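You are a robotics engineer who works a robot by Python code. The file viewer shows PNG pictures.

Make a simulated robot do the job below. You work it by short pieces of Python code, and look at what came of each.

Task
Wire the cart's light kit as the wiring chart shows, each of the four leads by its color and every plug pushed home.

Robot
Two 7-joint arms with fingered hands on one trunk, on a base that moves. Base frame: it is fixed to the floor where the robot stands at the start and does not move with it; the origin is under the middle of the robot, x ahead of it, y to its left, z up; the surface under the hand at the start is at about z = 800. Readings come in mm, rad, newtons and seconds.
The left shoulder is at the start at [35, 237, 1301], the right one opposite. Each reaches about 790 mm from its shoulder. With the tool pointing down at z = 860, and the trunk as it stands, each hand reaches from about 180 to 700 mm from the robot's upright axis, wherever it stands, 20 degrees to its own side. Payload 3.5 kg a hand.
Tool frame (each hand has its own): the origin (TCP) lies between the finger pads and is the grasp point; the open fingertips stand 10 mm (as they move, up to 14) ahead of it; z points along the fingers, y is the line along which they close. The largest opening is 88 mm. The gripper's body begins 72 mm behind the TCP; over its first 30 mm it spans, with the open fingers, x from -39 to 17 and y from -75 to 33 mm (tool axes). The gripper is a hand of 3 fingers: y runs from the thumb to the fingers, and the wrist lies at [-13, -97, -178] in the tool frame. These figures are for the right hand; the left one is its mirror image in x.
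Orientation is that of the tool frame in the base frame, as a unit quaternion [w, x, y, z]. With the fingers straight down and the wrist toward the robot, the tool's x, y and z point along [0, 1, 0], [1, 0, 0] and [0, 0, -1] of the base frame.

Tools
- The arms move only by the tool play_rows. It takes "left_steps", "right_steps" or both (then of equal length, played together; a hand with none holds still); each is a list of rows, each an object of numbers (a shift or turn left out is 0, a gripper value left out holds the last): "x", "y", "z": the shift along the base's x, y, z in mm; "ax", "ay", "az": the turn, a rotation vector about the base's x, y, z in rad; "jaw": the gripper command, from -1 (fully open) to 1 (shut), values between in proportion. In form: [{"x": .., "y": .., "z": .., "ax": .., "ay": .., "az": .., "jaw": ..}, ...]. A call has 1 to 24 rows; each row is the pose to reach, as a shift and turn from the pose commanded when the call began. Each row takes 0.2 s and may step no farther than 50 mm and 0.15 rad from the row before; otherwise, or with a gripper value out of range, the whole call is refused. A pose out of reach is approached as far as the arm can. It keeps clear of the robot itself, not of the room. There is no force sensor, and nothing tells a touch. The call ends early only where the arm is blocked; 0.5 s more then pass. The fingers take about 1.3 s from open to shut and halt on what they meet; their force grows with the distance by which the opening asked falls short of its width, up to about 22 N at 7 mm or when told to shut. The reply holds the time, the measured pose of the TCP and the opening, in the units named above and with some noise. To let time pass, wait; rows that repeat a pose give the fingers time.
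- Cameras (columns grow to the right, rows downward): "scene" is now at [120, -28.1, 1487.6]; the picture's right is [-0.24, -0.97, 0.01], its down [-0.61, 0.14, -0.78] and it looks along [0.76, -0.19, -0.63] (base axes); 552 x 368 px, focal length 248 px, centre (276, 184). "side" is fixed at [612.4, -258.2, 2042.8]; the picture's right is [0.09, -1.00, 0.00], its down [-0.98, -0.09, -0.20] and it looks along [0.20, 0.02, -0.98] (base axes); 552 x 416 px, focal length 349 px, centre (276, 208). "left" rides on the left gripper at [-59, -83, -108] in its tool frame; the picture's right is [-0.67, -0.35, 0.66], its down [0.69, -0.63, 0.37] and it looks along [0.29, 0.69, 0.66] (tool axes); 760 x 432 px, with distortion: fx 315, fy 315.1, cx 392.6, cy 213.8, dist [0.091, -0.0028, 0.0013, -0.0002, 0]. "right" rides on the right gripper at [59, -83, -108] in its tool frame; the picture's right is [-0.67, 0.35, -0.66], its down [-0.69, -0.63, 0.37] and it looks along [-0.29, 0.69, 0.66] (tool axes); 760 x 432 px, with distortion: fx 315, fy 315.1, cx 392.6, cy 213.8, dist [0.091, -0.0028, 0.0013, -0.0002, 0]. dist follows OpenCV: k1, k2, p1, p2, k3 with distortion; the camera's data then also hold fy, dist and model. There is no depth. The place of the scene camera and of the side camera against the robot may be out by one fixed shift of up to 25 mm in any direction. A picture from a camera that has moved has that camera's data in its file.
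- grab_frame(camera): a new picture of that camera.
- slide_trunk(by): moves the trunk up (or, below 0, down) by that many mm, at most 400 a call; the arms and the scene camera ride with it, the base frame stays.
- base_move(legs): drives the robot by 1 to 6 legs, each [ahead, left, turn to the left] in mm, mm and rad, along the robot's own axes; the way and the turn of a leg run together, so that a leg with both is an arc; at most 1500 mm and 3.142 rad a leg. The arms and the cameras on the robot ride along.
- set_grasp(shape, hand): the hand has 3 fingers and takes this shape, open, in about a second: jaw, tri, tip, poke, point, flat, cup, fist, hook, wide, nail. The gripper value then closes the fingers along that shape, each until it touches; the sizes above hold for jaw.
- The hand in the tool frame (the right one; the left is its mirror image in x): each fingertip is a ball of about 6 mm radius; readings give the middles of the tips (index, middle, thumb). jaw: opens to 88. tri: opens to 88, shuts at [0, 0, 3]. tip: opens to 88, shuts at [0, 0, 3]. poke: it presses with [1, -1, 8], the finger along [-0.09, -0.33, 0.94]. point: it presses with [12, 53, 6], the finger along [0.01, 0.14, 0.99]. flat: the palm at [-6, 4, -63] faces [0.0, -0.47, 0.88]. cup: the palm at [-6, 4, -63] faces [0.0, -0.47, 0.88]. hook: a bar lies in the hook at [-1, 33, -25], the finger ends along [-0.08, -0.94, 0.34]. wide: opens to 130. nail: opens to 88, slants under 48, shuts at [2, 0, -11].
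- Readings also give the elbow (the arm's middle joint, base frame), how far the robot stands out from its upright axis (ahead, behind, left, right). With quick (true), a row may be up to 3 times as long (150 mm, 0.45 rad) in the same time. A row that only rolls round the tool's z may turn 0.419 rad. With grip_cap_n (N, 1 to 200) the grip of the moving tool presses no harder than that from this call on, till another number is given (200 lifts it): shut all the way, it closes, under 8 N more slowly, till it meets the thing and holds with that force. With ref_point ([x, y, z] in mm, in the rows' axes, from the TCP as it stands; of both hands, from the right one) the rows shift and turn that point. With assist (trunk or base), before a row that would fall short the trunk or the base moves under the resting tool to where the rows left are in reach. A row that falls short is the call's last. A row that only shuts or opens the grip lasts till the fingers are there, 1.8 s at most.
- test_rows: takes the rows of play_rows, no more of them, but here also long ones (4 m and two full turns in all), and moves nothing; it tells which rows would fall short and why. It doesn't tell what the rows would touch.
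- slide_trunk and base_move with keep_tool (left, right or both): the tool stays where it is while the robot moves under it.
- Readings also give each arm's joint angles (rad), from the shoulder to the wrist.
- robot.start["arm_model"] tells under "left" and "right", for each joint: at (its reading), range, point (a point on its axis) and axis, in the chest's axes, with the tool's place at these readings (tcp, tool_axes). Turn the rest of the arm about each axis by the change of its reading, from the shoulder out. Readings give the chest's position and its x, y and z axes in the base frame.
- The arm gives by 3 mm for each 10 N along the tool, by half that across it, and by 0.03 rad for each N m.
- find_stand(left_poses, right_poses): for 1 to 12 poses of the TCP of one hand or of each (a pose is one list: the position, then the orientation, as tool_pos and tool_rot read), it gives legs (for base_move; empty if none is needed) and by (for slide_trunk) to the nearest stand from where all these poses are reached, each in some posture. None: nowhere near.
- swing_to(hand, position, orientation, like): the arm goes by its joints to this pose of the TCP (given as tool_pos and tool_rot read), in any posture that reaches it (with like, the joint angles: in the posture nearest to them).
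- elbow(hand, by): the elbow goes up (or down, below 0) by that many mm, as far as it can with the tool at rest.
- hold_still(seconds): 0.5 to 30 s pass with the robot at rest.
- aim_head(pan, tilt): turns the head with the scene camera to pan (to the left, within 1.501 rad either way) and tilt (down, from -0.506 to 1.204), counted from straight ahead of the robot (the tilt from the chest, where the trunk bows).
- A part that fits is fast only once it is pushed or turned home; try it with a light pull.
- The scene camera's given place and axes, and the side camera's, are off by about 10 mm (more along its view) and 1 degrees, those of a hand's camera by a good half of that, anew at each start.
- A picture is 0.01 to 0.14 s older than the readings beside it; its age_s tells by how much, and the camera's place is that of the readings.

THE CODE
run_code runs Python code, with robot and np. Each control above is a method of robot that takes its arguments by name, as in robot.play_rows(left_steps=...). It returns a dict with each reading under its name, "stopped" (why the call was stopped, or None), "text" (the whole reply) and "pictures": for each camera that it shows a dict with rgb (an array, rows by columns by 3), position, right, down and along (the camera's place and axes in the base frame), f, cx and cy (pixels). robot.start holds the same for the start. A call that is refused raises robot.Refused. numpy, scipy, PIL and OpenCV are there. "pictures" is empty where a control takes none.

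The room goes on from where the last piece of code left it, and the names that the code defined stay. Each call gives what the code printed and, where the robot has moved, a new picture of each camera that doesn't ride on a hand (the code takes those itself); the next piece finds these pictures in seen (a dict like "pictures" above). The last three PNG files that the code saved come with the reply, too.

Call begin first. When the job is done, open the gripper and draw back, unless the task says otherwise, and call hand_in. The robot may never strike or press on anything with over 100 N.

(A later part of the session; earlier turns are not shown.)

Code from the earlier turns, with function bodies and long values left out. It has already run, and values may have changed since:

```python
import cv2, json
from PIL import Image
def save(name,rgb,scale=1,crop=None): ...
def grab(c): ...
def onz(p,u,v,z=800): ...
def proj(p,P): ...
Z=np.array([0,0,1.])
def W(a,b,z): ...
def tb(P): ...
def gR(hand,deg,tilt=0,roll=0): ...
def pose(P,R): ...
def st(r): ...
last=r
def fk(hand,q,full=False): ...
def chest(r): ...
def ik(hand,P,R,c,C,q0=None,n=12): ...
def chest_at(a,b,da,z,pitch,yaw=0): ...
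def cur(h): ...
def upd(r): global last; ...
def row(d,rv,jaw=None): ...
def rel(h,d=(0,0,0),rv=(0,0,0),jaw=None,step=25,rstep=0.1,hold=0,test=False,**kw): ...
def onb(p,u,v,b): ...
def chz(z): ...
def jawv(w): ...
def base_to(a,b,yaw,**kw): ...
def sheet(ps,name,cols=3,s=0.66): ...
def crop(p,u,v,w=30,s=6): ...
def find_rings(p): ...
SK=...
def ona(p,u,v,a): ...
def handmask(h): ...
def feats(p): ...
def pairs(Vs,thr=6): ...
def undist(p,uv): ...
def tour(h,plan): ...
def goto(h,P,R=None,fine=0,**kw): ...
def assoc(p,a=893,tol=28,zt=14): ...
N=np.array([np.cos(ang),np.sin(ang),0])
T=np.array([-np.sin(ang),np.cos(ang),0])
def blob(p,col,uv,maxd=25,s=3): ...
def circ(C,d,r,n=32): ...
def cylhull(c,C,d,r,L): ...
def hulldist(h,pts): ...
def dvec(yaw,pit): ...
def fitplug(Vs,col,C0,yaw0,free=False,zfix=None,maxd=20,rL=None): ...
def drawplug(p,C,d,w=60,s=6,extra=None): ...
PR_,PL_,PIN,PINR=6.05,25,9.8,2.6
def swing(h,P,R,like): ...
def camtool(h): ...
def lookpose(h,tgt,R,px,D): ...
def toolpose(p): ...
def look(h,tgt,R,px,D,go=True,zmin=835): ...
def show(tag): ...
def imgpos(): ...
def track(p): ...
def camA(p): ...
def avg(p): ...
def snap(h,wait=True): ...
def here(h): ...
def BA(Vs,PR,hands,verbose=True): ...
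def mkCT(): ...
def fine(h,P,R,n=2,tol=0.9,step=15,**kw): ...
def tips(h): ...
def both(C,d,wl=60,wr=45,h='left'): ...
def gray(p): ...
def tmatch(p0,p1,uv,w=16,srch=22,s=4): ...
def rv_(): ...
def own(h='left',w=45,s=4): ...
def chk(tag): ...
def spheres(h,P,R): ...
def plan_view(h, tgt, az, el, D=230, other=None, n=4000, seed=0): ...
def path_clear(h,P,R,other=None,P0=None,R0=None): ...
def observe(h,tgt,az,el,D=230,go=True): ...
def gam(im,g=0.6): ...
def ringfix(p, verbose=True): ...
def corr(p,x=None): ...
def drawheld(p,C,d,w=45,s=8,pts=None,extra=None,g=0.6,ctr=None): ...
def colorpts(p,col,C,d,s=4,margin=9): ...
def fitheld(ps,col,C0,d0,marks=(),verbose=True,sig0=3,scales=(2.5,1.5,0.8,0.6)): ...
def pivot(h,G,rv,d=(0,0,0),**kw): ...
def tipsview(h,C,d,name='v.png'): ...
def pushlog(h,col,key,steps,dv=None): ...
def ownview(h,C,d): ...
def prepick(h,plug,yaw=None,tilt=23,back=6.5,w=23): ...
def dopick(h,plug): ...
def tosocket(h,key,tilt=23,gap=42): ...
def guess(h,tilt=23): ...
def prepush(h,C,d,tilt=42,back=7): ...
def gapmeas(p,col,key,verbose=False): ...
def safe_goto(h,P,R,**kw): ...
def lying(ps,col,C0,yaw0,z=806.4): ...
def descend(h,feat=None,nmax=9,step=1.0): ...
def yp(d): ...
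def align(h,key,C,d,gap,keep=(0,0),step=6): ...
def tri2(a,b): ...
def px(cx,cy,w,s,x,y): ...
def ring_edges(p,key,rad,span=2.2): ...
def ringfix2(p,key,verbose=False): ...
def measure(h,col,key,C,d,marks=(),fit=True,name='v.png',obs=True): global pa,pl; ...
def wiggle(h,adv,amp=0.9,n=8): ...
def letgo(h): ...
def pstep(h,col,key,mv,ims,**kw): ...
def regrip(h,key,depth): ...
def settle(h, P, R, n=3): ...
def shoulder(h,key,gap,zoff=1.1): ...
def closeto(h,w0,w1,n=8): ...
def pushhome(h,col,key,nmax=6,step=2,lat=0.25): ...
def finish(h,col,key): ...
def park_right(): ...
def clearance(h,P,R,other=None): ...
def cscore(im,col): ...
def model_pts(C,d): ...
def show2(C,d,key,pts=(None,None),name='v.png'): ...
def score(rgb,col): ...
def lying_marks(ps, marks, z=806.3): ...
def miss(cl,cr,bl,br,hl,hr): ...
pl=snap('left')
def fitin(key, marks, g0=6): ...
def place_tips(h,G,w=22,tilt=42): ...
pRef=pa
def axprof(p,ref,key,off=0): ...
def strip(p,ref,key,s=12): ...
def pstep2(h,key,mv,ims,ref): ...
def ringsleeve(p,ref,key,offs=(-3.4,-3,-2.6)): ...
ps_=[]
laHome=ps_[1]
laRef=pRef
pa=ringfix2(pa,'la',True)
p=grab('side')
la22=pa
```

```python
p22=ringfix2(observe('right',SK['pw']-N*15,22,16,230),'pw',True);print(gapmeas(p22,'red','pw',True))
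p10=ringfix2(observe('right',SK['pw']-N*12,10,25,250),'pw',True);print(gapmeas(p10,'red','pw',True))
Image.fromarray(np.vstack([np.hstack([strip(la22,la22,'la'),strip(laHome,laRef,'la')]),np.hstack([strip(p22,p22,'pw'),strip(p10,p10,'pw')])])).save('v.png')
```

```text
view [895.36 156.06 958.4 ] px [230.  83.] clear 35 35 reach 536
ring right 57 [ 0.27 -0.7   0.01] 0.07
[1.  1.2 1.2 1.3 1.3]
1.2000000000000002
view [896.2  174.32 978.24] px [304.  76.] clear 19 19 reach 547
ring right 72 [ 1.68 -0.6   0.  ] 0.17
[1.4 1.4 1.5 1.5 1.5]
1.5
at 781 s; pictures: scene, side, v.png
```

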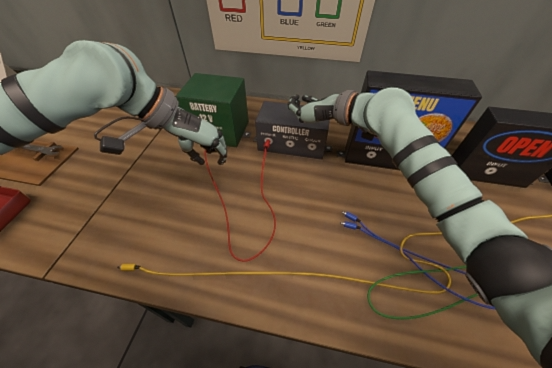

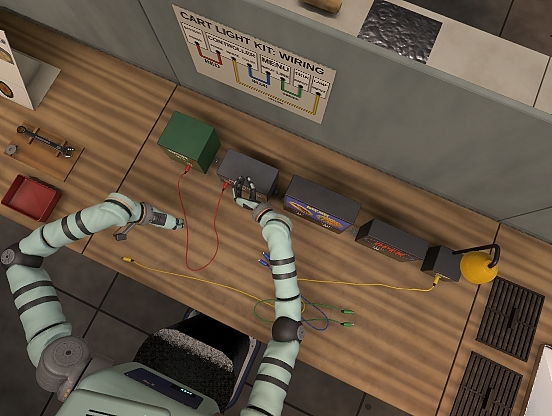

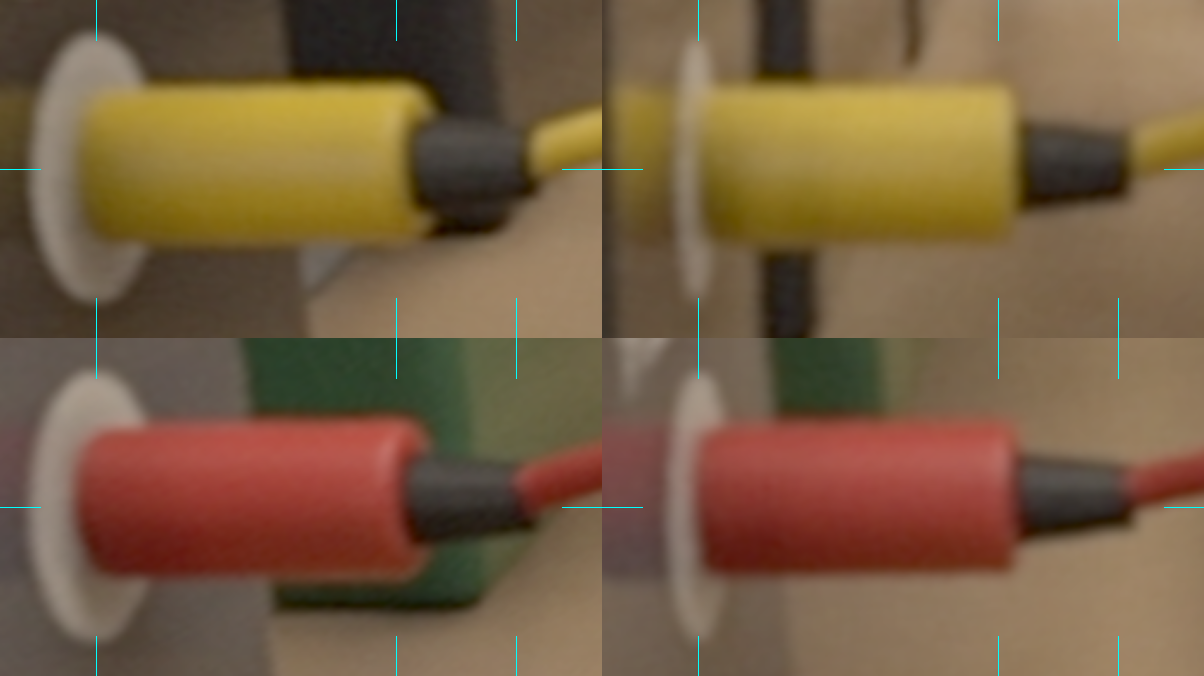

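```python
print(park_right())
base_to(85,280,0)
st(last)
p=grab('side');print(tb(onz(p,128,259.5,806)))
Vq=tour('left',[((470,440,900),90,20,0),((500,500,890),70,20,0)])
sheet(Vq,'v0.png',2,0.9)
```

```text
True
left tb [572.59 495.07 957.9 ] w 25.6 q [0.908, 1.25, -0.639, 1.922, 2.054, -1.286, -0.34] elb [ 312.09  769.95 1100.8 ]
right tb [524.57  80.88 976.3 ] w 2.9 q [0.763, 1.136, -0.368, 2.075, 2.056, -1.562, 0.157] elb [ 308.5  -205.79 1062.7 ]
base [ 89.5  275.41] -0.334 chest [ 103.38  277.82 1147.1 ] pitch -7.816449008614412 [[0.9342, -0.3262, -0.1442], [0.3297, 0.9441, 0.0005], [0.136, -0.048, 0.9896]] [-224.0, 230.0] [506.0, 244.0, 563.0, 562.0] stopped None t 789.4
[514.8  461.83 806.  ]
at 796 s; pictures: scene, side, v0.png
```

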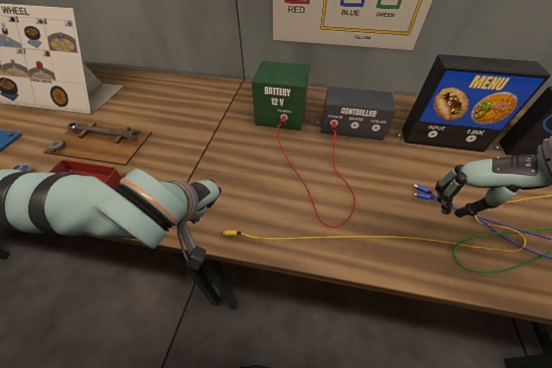

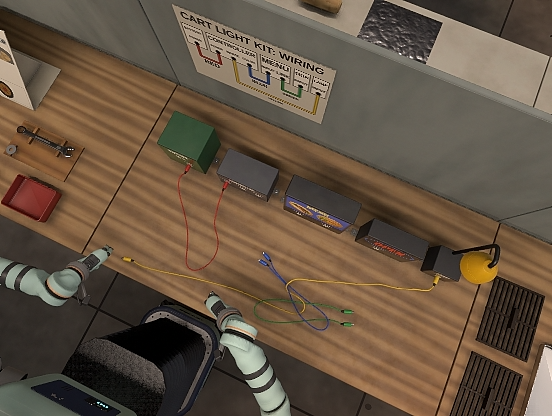

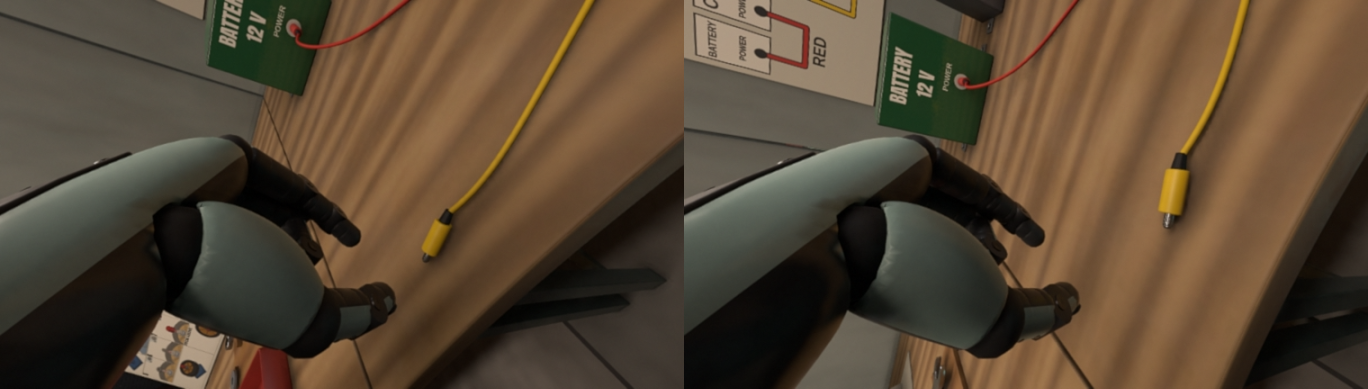

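```python
print(tb(onz(corr(Vq[0]),437/0.9,238/0.9,806.4)),tb(onz(corr(Vq[1]),(1175-684)/0.9,191/0.9,806.4)))
C0=onz(corr(Vq[1]),(1175-684)/0.9,191/0.9,806.4)
plug=lying(Vq,'yellow',C0,100);print(tb(plug[0]),plug[2])
```

```text
[503.23 456.68 806.4 ] [503.02 455.54 806.4 ]
yellow 2 [503.81 456.47 806.4 ] yaw,pitch [101.53   0.  ] r,L 6.2 25 med 0.7
[503.81 456.47 806.4 ] 101.53347382242313
at 796 s; pictures: v.png
```

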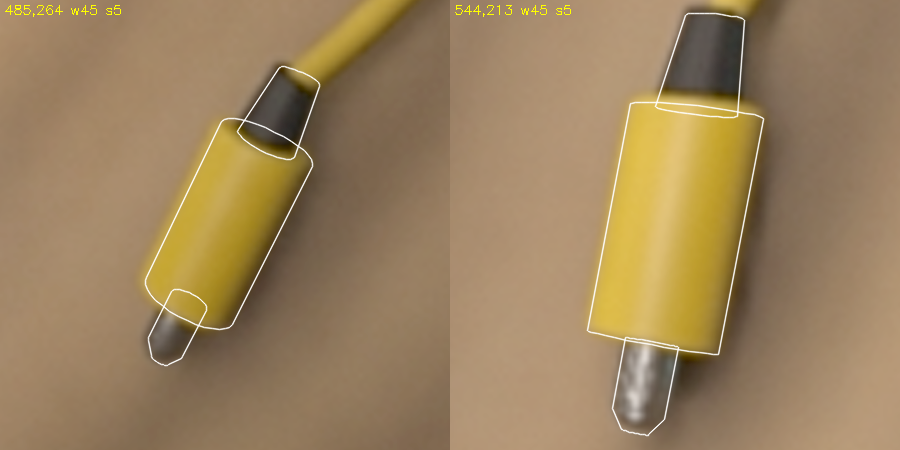

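```python
im=prepick('left',plug,back=5,w=22,tilt=24)
if im is not None: Image.fromarray(im).save('v.png')
st(last)
```

```text
fine left 1 [-1.25  0.84  0.81] 0.3
fine left 1 [-1.35  0.32  0.28] 0.36
[array([15.4 ,  3.93, -1.12]), array([-18.46,  -2.1 ,   1.56])]
left tb [502.6  457.07 802.4 ] w 22.3 q [1.056, 0.771, -1.363, 2.101, 1.395, -2.484, 2.515] elb [ 391.03  663.11 1022.1 ]
right tb [524.19  80.43 977.7 ] w 2.9 q [0.761, 1.136, -0.368, 2.075, 2.054, -1.562, 0.157] elb [ 304.82 -206.76 1061.2 ]
base [ 89.59 275.44] -0.332 chest [ 102.02  278.09 1147.2 ] pitch -7.7644024417545605 [[0.9344, -0.3261, -0.1433], [0.3296, 0.9441, 0.0006], [0.1351, -0.0478, 0.9897]] [-224.0, 230.0] [470.0, 244.0, 445.0, 562.0] stopped None t 802.8
at 803 s; pictures: scene, side, v.png
```

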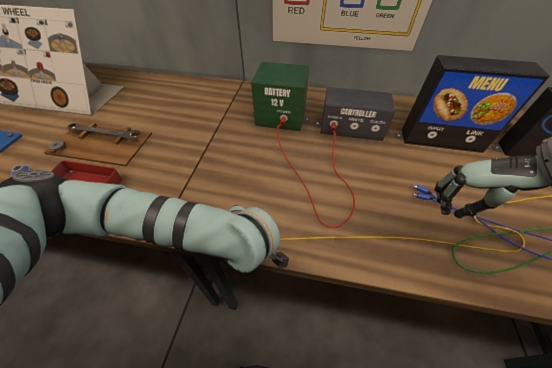

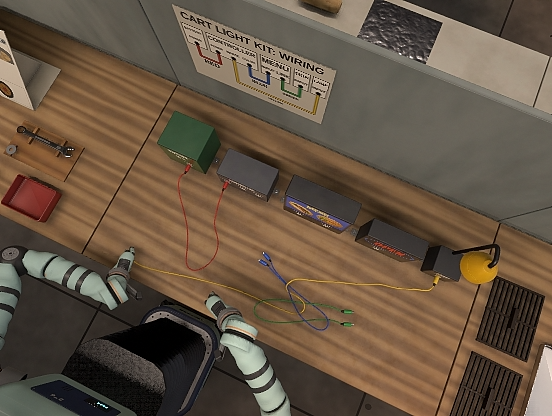

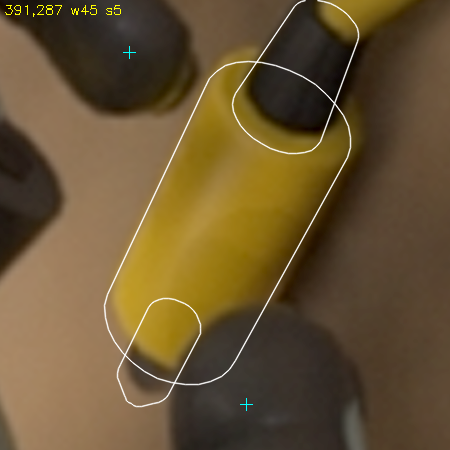

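```python
rel('left',1.2*N,hold=2)
ims=dopick('left',plug)
Image.fromarray(np.hstack(ims)).save('v.png')
```

```text
1 z 811.5 index [ 0.06 -0.  ] thumb [-0.08 -0.02]
2 z 811.0 index [ 0.09 -0.04] thumb [-0.13  0.08]
3 z 809.2 index [-1.05 -1.13] thumb [-0.19  0.07]
4 z 808.9 index [-1.73 -1.94] thumb [-0.04  0.07]
7.2 [[-3.6, 7.7, -10.2], [6.7, -2.9, -46.7], [-2.9, -12.4, -12.0]]
7.2 [[-3.6, 7.7, -10.2], [6.7, -2.9, -46.7], [-2.9, -12.4, -12.0]]
at 811 s; pictures: scene, side, v.png
```

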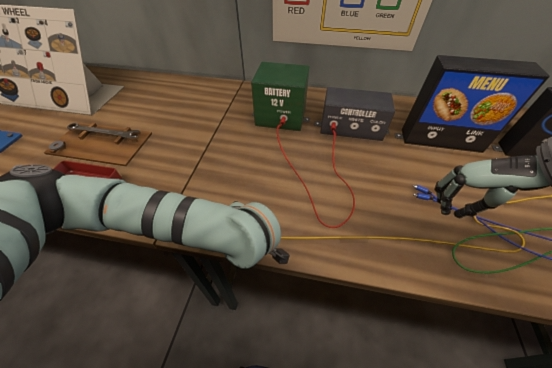

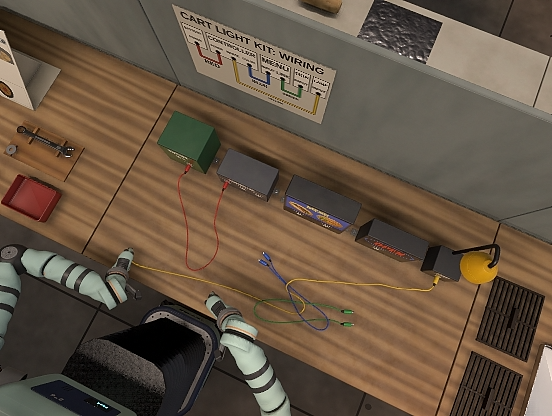

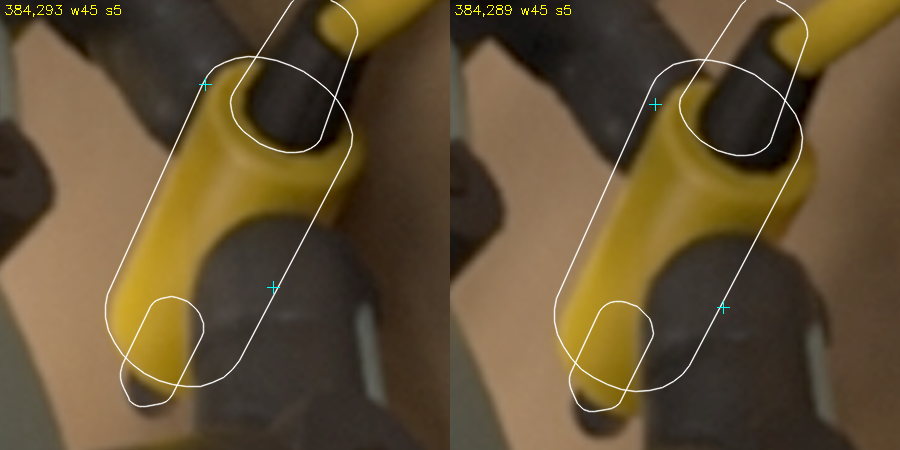

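```python
rel('left',jaw=1,grip_cap_n=8)
rel('left',Z*45+N*15,step=10)
R1=gR('left',40,24);t=goto('left',W(635,435,875),R1,test=True);print(t[:200])
if t.startswith('every'): goto('left',W(635,435,875),R1,step=12,rstep=0.07)
print(last['left_grip_width'],last['left_fingertips'])
C,d=guess('left',24);p,im=ownview('left',C,d);Image.fromarray(im).save('v.png')
```

```text
every row is in reach
left fingertips at the last pose, as now bent (base frame): [[741.0, 193.0, 882.0], [731.0, 200.0, 922.0], [733.0, 213.0, 884.0]]
5.7 [[-3.6, 7.3, -10.4], [7.4, -2.2, -49.2], [-2.9, -12.4, -12.0]]
at 817 s; pictures: scene, side, v.png
```

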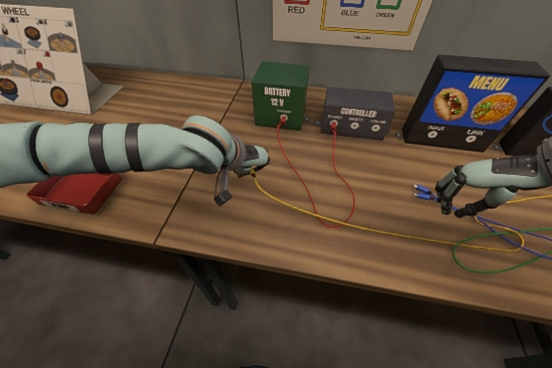

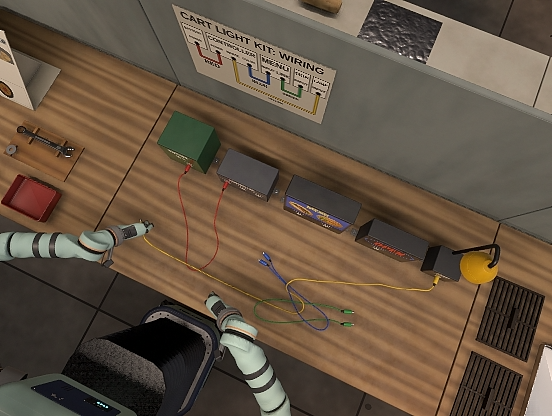

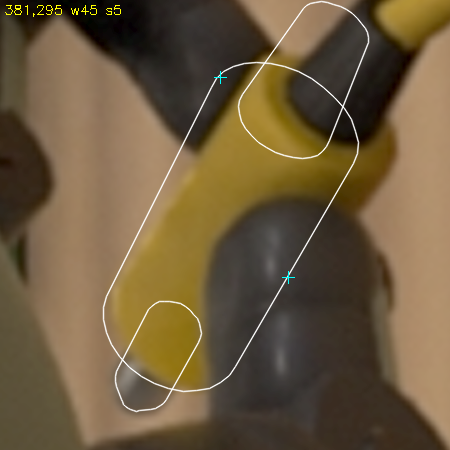

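```python
rel('left',Z*10,step=10)
base_to(212,70,0)
st(last)
C,d=guess('left',24);p,im=ownview('left',C,d);Image.fromarray(im).save('v.png')
```

```text
left tb [754.41 230.42 884.2 ] w 5.6 q [1.211, 1.065, -1.234, 1.946, 1.004, -1.072, 0.688] elb [ 499.38  507.53 1106.4 ]
right tb [ 644.49 -127.53  978.9 ] w 2.9 q [0.763, 1.138, -0.367, 2.079, 2.058, -1.562, 0.159] elb [ 430.6 -416.2 1060.3]
base [207.35  68.07] -0.331 chest [ 224.74   68.64 1147.4 ] pitch -7.828015792251066 [[0.9356, -0.3223, -0.1441], [0.3257, 0.9455, 0.0003], [0.1362, -0.0472, 0.9896]] [-224.0, 231.0] [571.0, 260.0, 503.0, 562.0] stopped None t 820.3
at 821 s; pictures: scene, side, v.png
```

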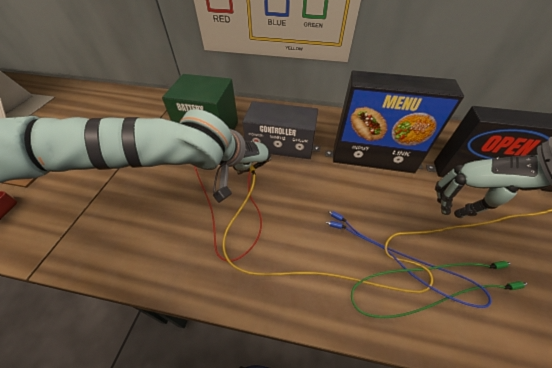

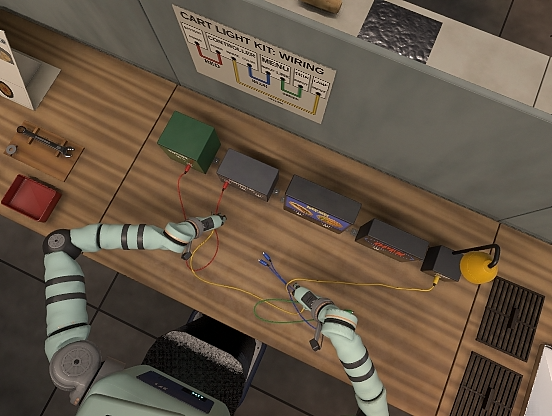

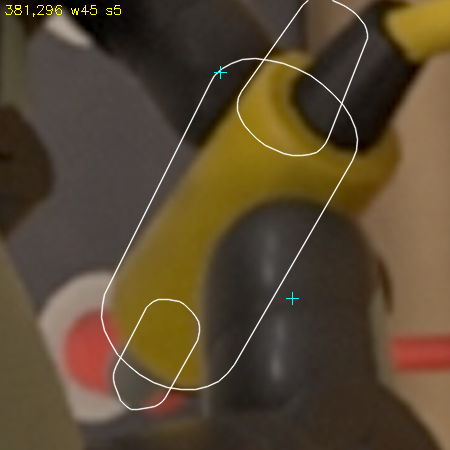

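```python
goto('left',W(790,198,868),gR('left',10,24),step=12,rstep=0.06)
tosocket('left','wh',24,42)
print(last['left_grip_width'])
pa=observe('right',SK['wh']-N*15,22,16,230)
C,d=guess('left',24)
C,d=measure('left','yellow','wh',C,d)
```

```text
5.1
view [872.01 110.93 966.51] px [224. 104.] clear 31 31 reach 515
ring: few edges 10
ring right 72 [ 0.51 -0.85  0.31] 0.04
held [850.04 197.91 844.45] yaw,pitch [-0.24 10.64] tip [871.96 197.82 848.57] sd [0.16 0.19 0.12 1.09 0.77]
tip-socket [-18.34   2.65   3.45] w 5.1 tool [851.62 194.56 838.59]
at 830 s; pictures: scene, side, v.png
```

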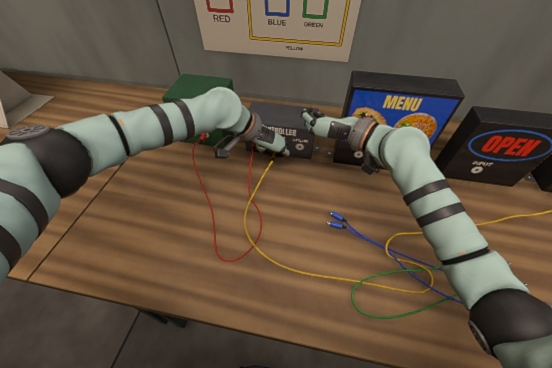

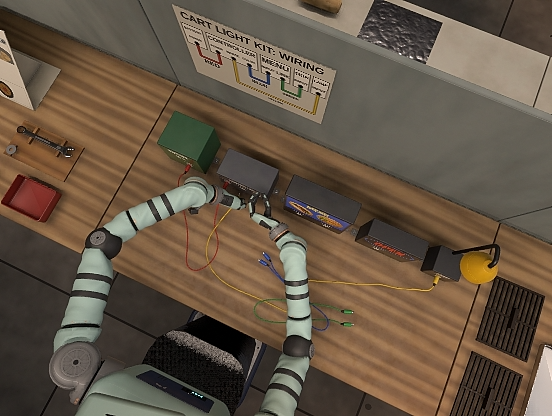

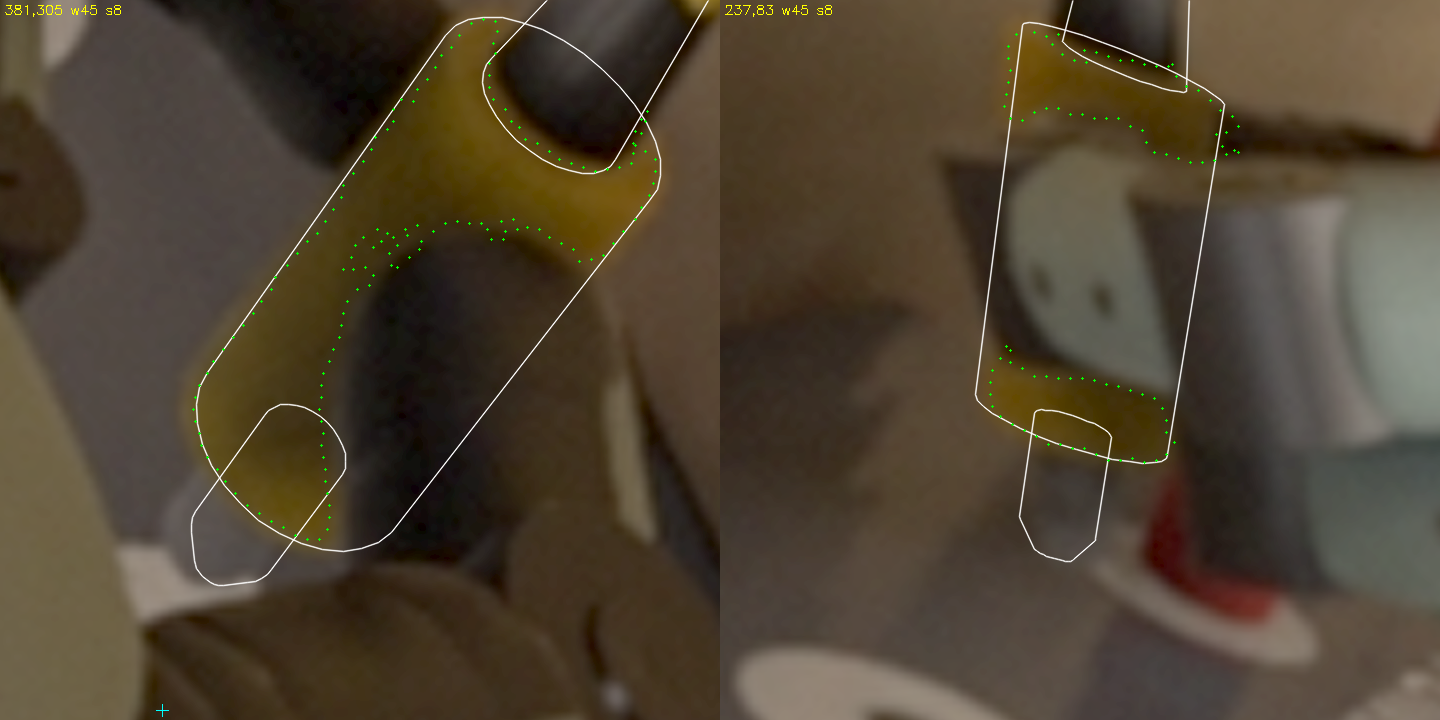

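```python
C,d=align('left','wh',C,d,5,keep=(0,3))
C,d=measure('left','yellow','wh',C,d)
```

```text
move [12.26 -2.74 -0.68] [-0.01  7.64  0.24]
ring left 15 [-0.49 -1.07 -0.32] 0.22
ring right 72 [ 0.67 -0.67  0.22] 0.04
held [862.5  195.13 845.22] yaw,pitch [4.36 7.36] tip [884.55 196.81 848.08] sd [0.16 0.15 0.14 0.9  0.9 ]
tip-socket [-5.75  1.64  2.96] w 5.1 tool [861.58 191.47 838.63]
at 833 s; pictures: scene, side, v.png
```

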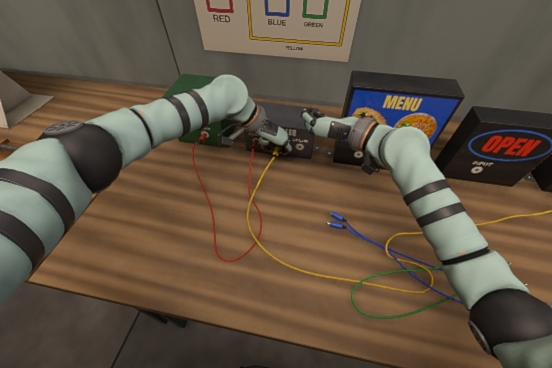

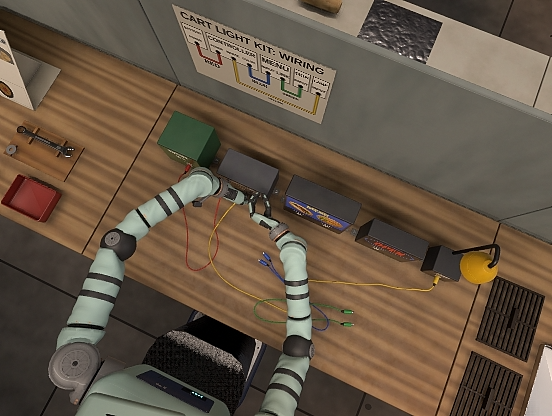

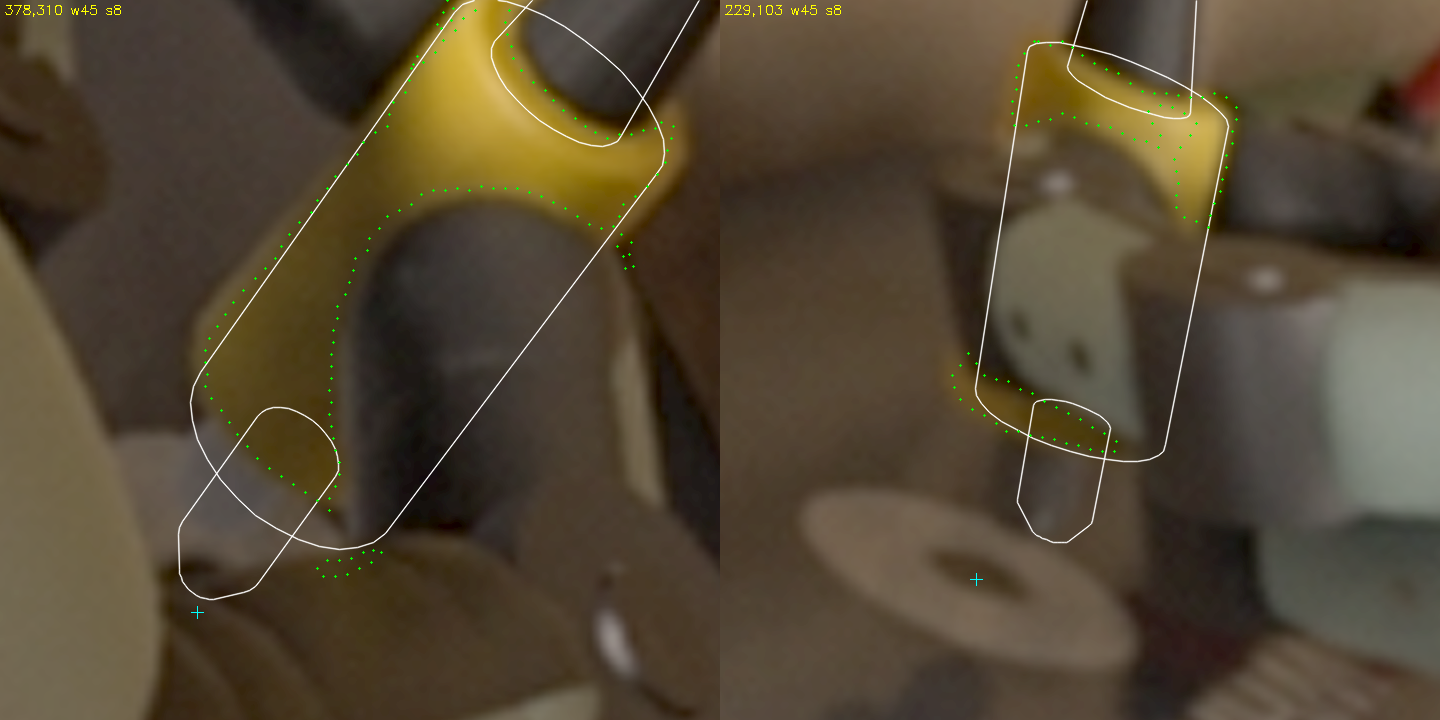

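```python
def bright(im,hi=None):
    im=np.asarray(im,np.float32);hi=hi or np.percentile(im.max(2),92);return gam(np.clip(im/hi*235,0,255),0.75)
def raw2(cl,cr,name='v.png',w=45,s=8):
    ims=[]
    for p,c in ((pl,cl),(pa,cr)):
        im=bright(crop(p,c[0],c[1],w,s)).copy()
        for k in range(0,2*w*s,100):
            cv2.line(im,(k,0),(k,8),(255,255,0),1);cv2.line(im,(0,k),(8,k),(255,255,0),1)
        cv2.putText(im,'%d,%d'%tuple(c),(12,24),0,0.5,(255,255,0),1);ims.append(im)
    Image.fromarray(np.hstack(ims)).save(name)
raw2((378,306),(229,103))
```

```text
at 833 s; pictures: v.png
```

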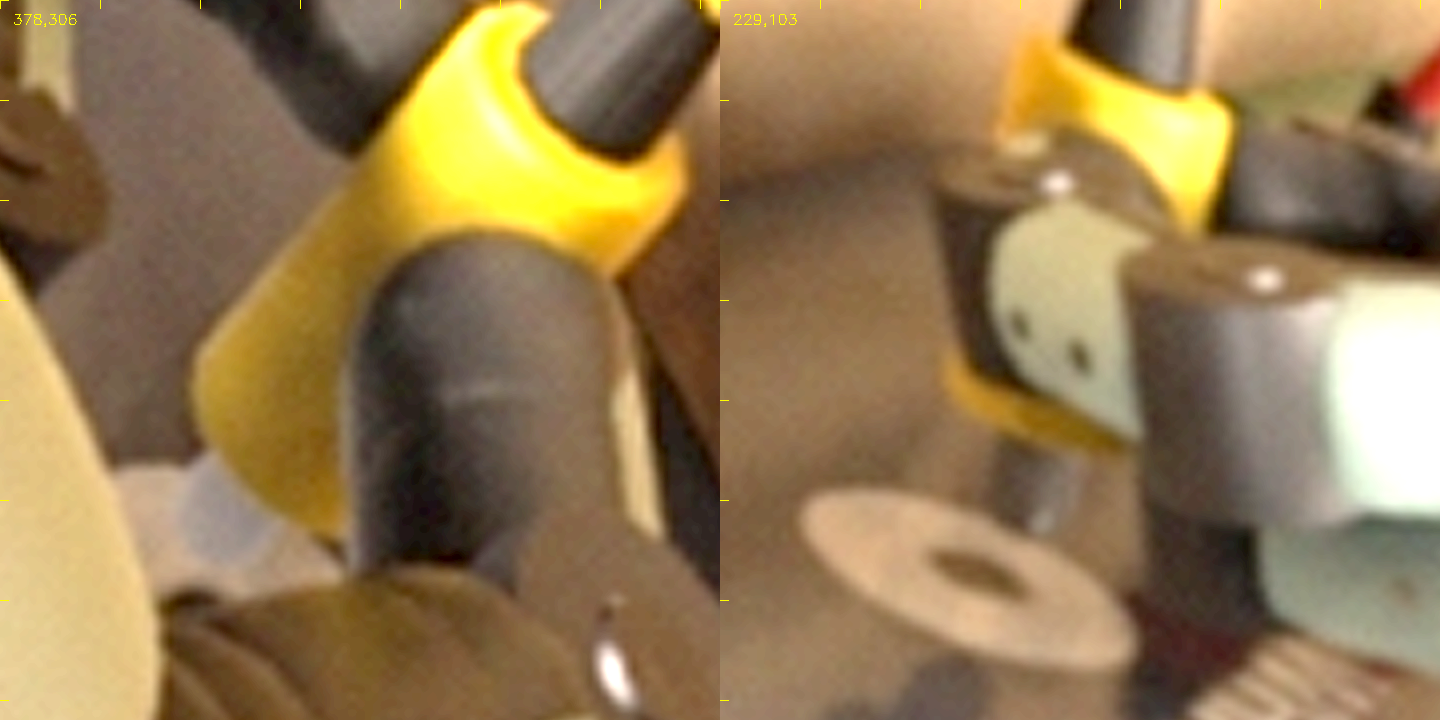

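```python
def fitmarks(cl,cr,bl,br,rl,rr):
    b=tri2(px(*cl,45,8,*bl),px(*cr,45,8,*br));r_=tri2(px(*cl,45,8,*rl),px(*cr,45,8,*rr))
    L=np.linalg.norm(b[0]-r_[0]);d=(b[0]-r_[0])/L;C=b[0]-d*(PL_/2+PIN-2.5)
    print('len',L.round(1),'(32.3) res',np.round(b[1],2),np.round(r_[1],2),'yaw,pitch',yp(d));return C,d
C,d=fitmarks((378,306),(229,103),(223,522),(1027,502),(590,97),(1130,75))
print('tip-socket',tb(model_pts(C,d)['tip']-SK['wh']))
miss((378,306),(229,103),(223,522),(1027,502),(195,640),(975,572))
show2(C,d,'wh')
```

```text
len 33.2 (32.3) res [0.09 0.09] [0.54 0.54] yaw,pitch (np.float64(-0.9824089472622294), np.float64(6.797036509933897))
tip-socket [-6.   -1.59  2.1 ]
miss [-8.1  -1.49  1.81] [0.09 0.09] [0.25 0.25]
at 833 s; pictures: v.png
```

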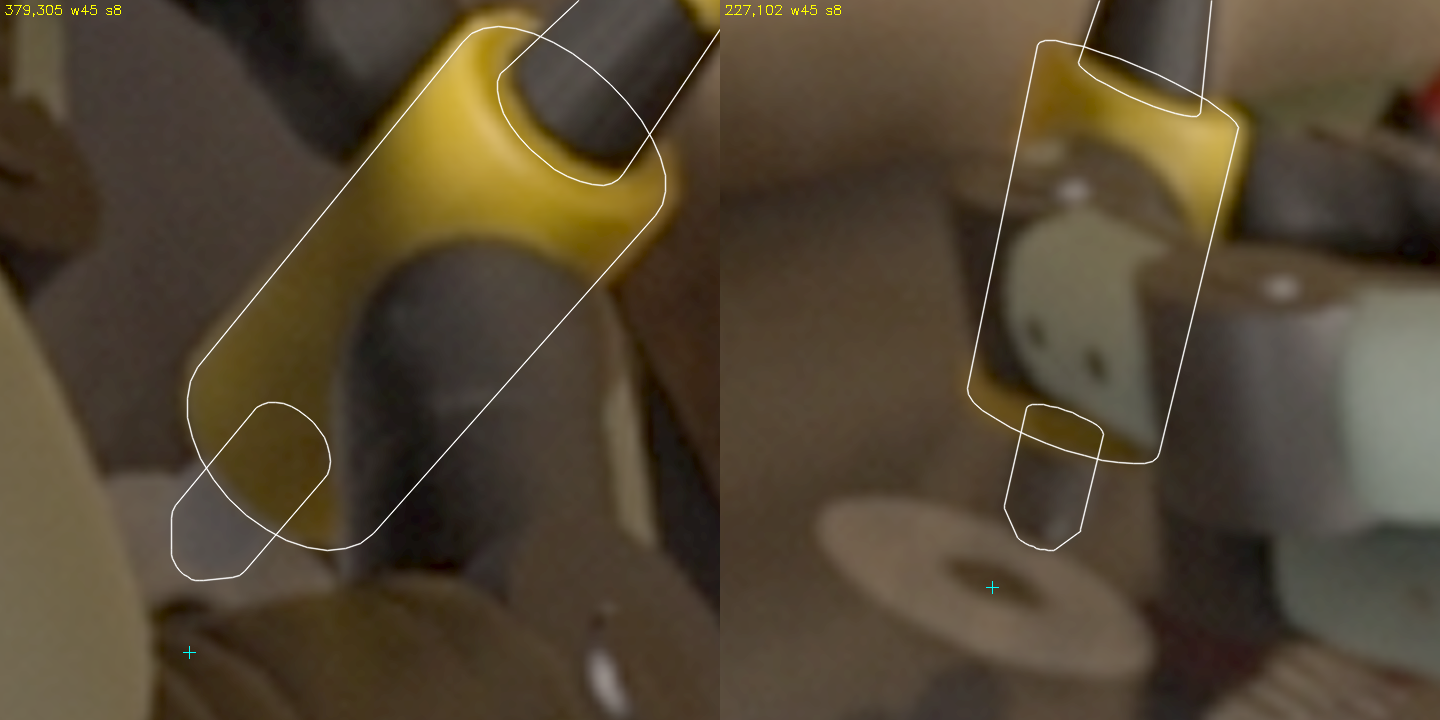

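```python
mv=4.2*N+1.5*T-1.9*Z
rel('left',mv,step=2,hold=2);C=C+mv
C,d=measure('left','yellow','wh',C,d,fit=False)
raw2((378,306),(229,103))
```

```text
ring: few edges 10
ring right 52 [ 0.53 -0.65  0.2 ] 0.19
tip-socket [-1.8  -0.09  0.2 ] w 5.1 tool [867.01 192.41 836.41]
at 834 s; pictures: scene, side, v.png
```

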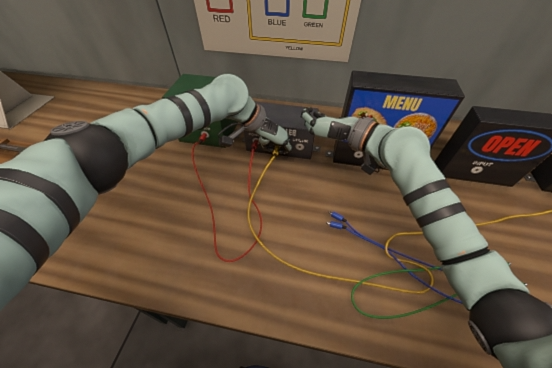

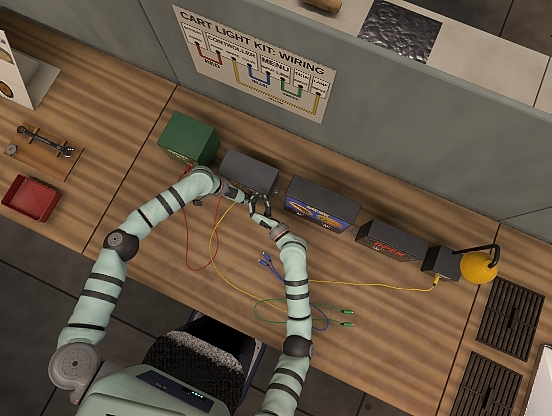

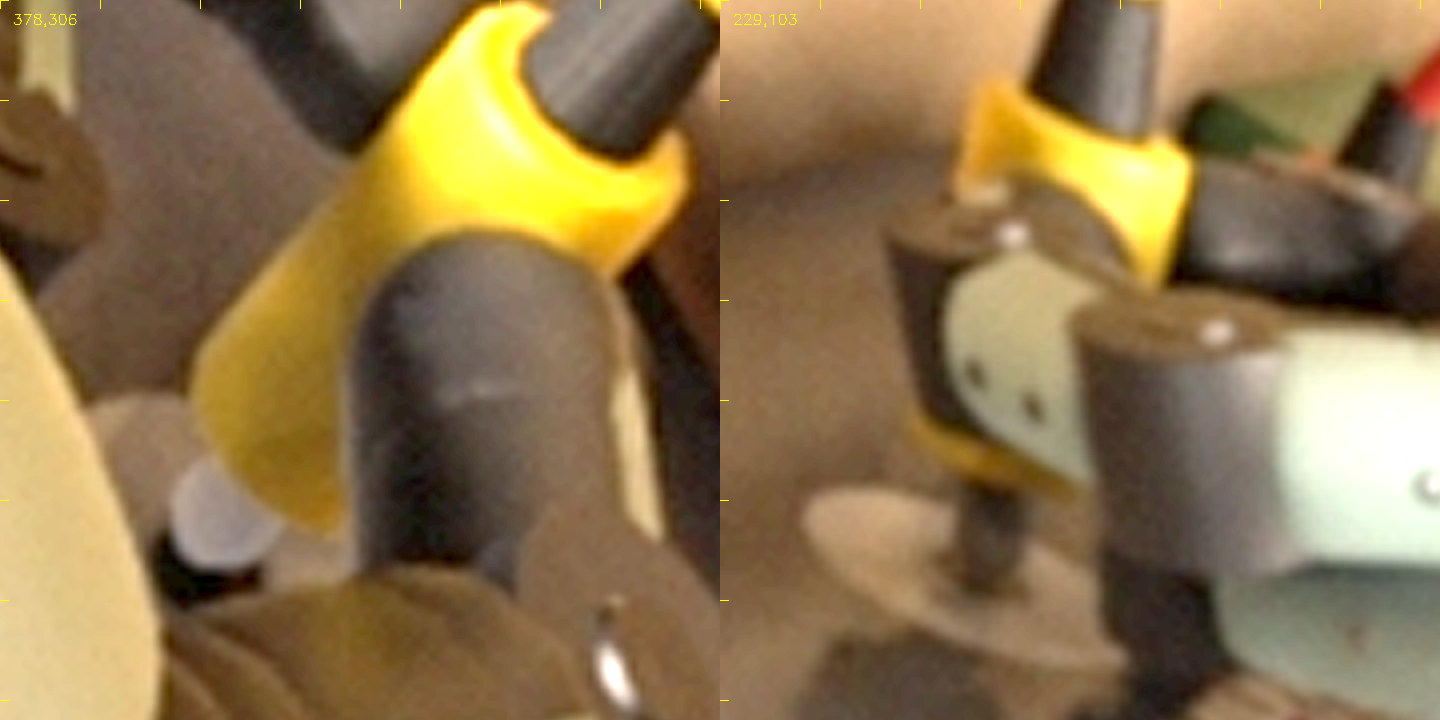

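```python
m=miss((378,306),(229,103),(222,522),(984,549),(205,565),(977,572))
mv=4.5*N-T*m[1]*0.7-Z*m[2]*0.7
rel('left',mv,step=1.2,hold=2);C=C+mv
C,d=measure('left','yellow','wh',C,d,fit=False)
raw2((378,306),(229,103))
```

```text
miss [-2.46 -0.78  0.01] [0.11 0.11] [0.02 0.02]
ring: few edges 8
ring right 33 [ 0.78 -0.63  0.22] 0.05
tip-socket [2.7  0.45 0.19] w 4.9 tool [872.59 191.35 836.45]
at 836 s; pictures: scene, side, v.png
```

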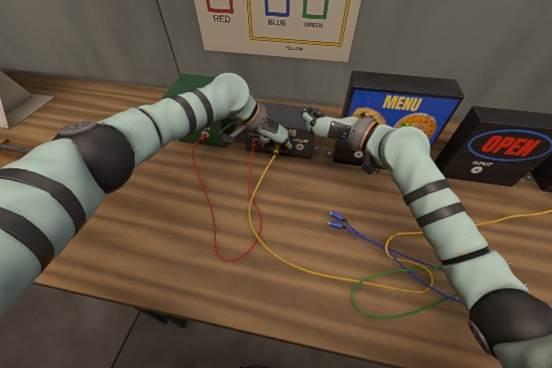

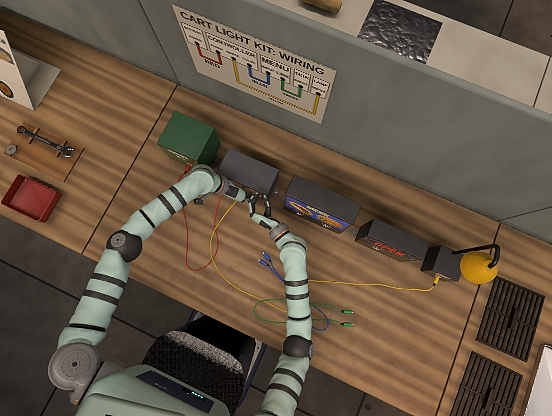

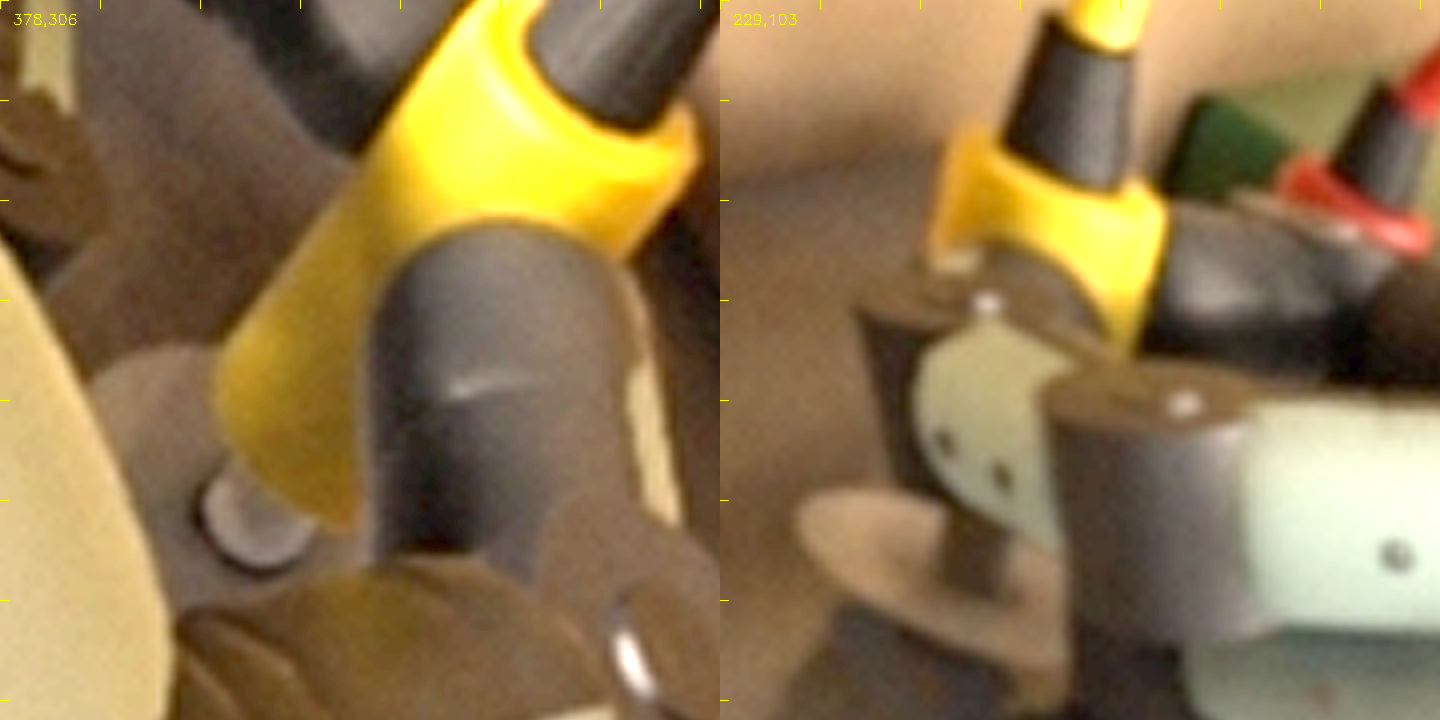

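```python
ims=[]
C=SK['wh']-N*19.5-Z*1.5;d=dvec(0,5)
rel('left',1.0*N+0.4*T+0.5*Z,jaw=1,grip_cap_n=14,hold=2)
pstep('left','yellow','wh',None,ims)
pivot('left',C-d*5,-T*np.radians(14),1.5*N+0.3*T+1.3*Z,rstep=0.03,hold=2)
pstep('left','yellow','wh',None,ims)
pstep('left','yellow','wh',2.5*N+0.4*T,ims)
wiggle('left',2.0)
pstep('left','yellow','wh',None,ims)
```

```text
gap 7.35 tool [874.15 193.46 836.2 ] w 5.2 [-5.   6.2 -9.3] [ -2.7 -13.4 -10.7]
gap 7.0 tool [876.19 193.8  839.2 ] w 4.8 [-5.   6.2 -9.3] [ -2.7 -13.4 -10.7]
gap 7.1 tool [876.96 194.02 839.85] w 5.3 [-5.   6.2 -9.3] [ -3.9 -13.4 -11.8]
gap 6.7 tool [879.44 193.61 840.46] w 5.4 [-5.   6.2 -9.3] [ -3.9 -12.5 -12.3]
at 842 s; pictures: scene, side, v.png
```

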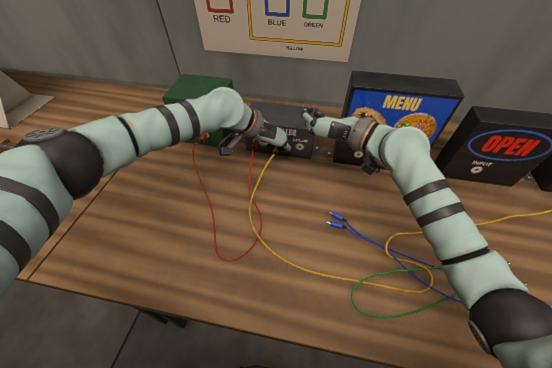

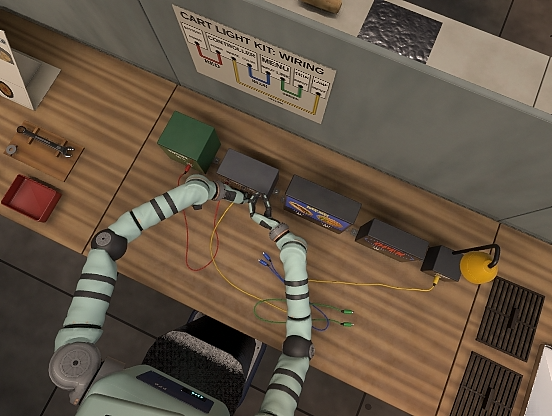

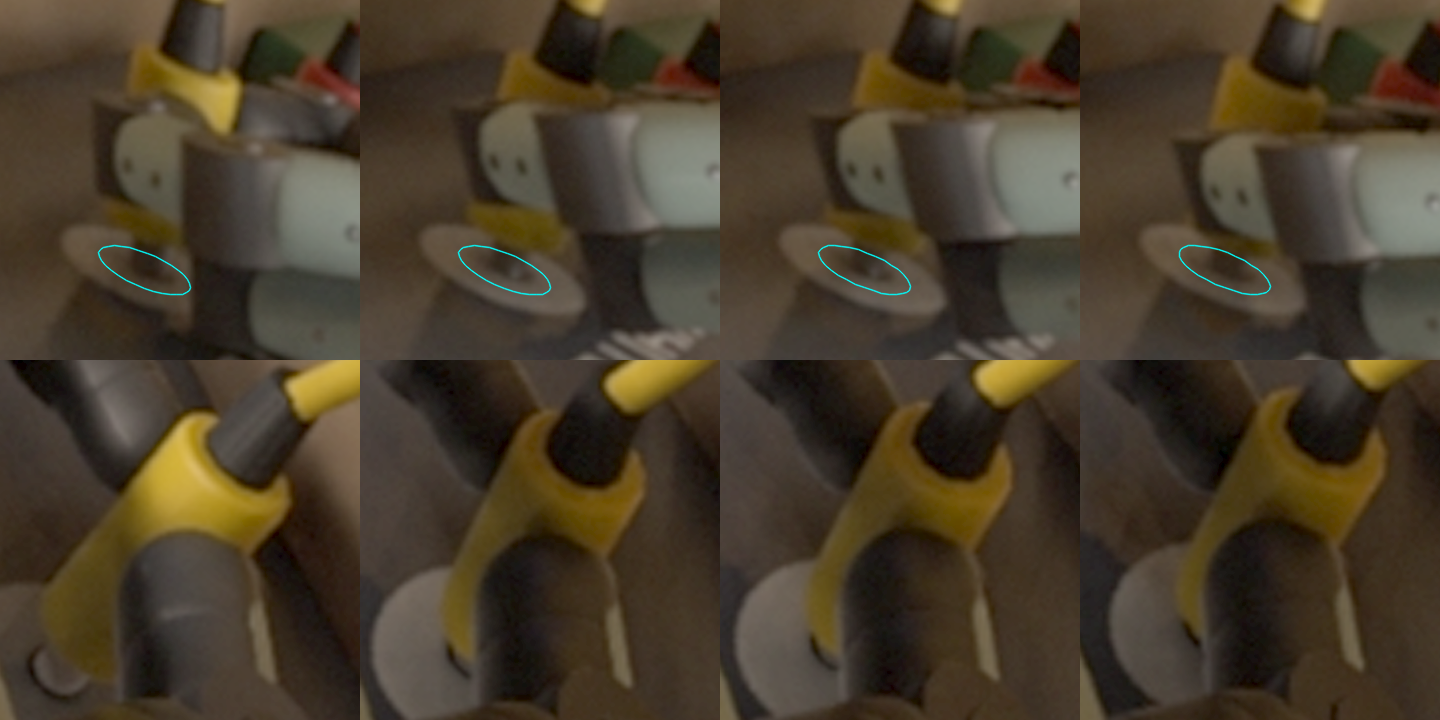

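```python
C,d=measure('left','yellow','wh',SK['wh']-N*18.7,N,fit=False,name='v0.png')
raw2((385,292),(229,103))
```

```text
ring left 27 [-0.53 -0.12 -0.21] 0.03
ring right 48 [ 0.4  -0.5   0.08] 0.18
tip-socket [ 3.6 -0.   0. ] w 5.4 tool [879.32 193.48 841.08]
at 843 s; pictures: scene, side, v0.png, v.png
```

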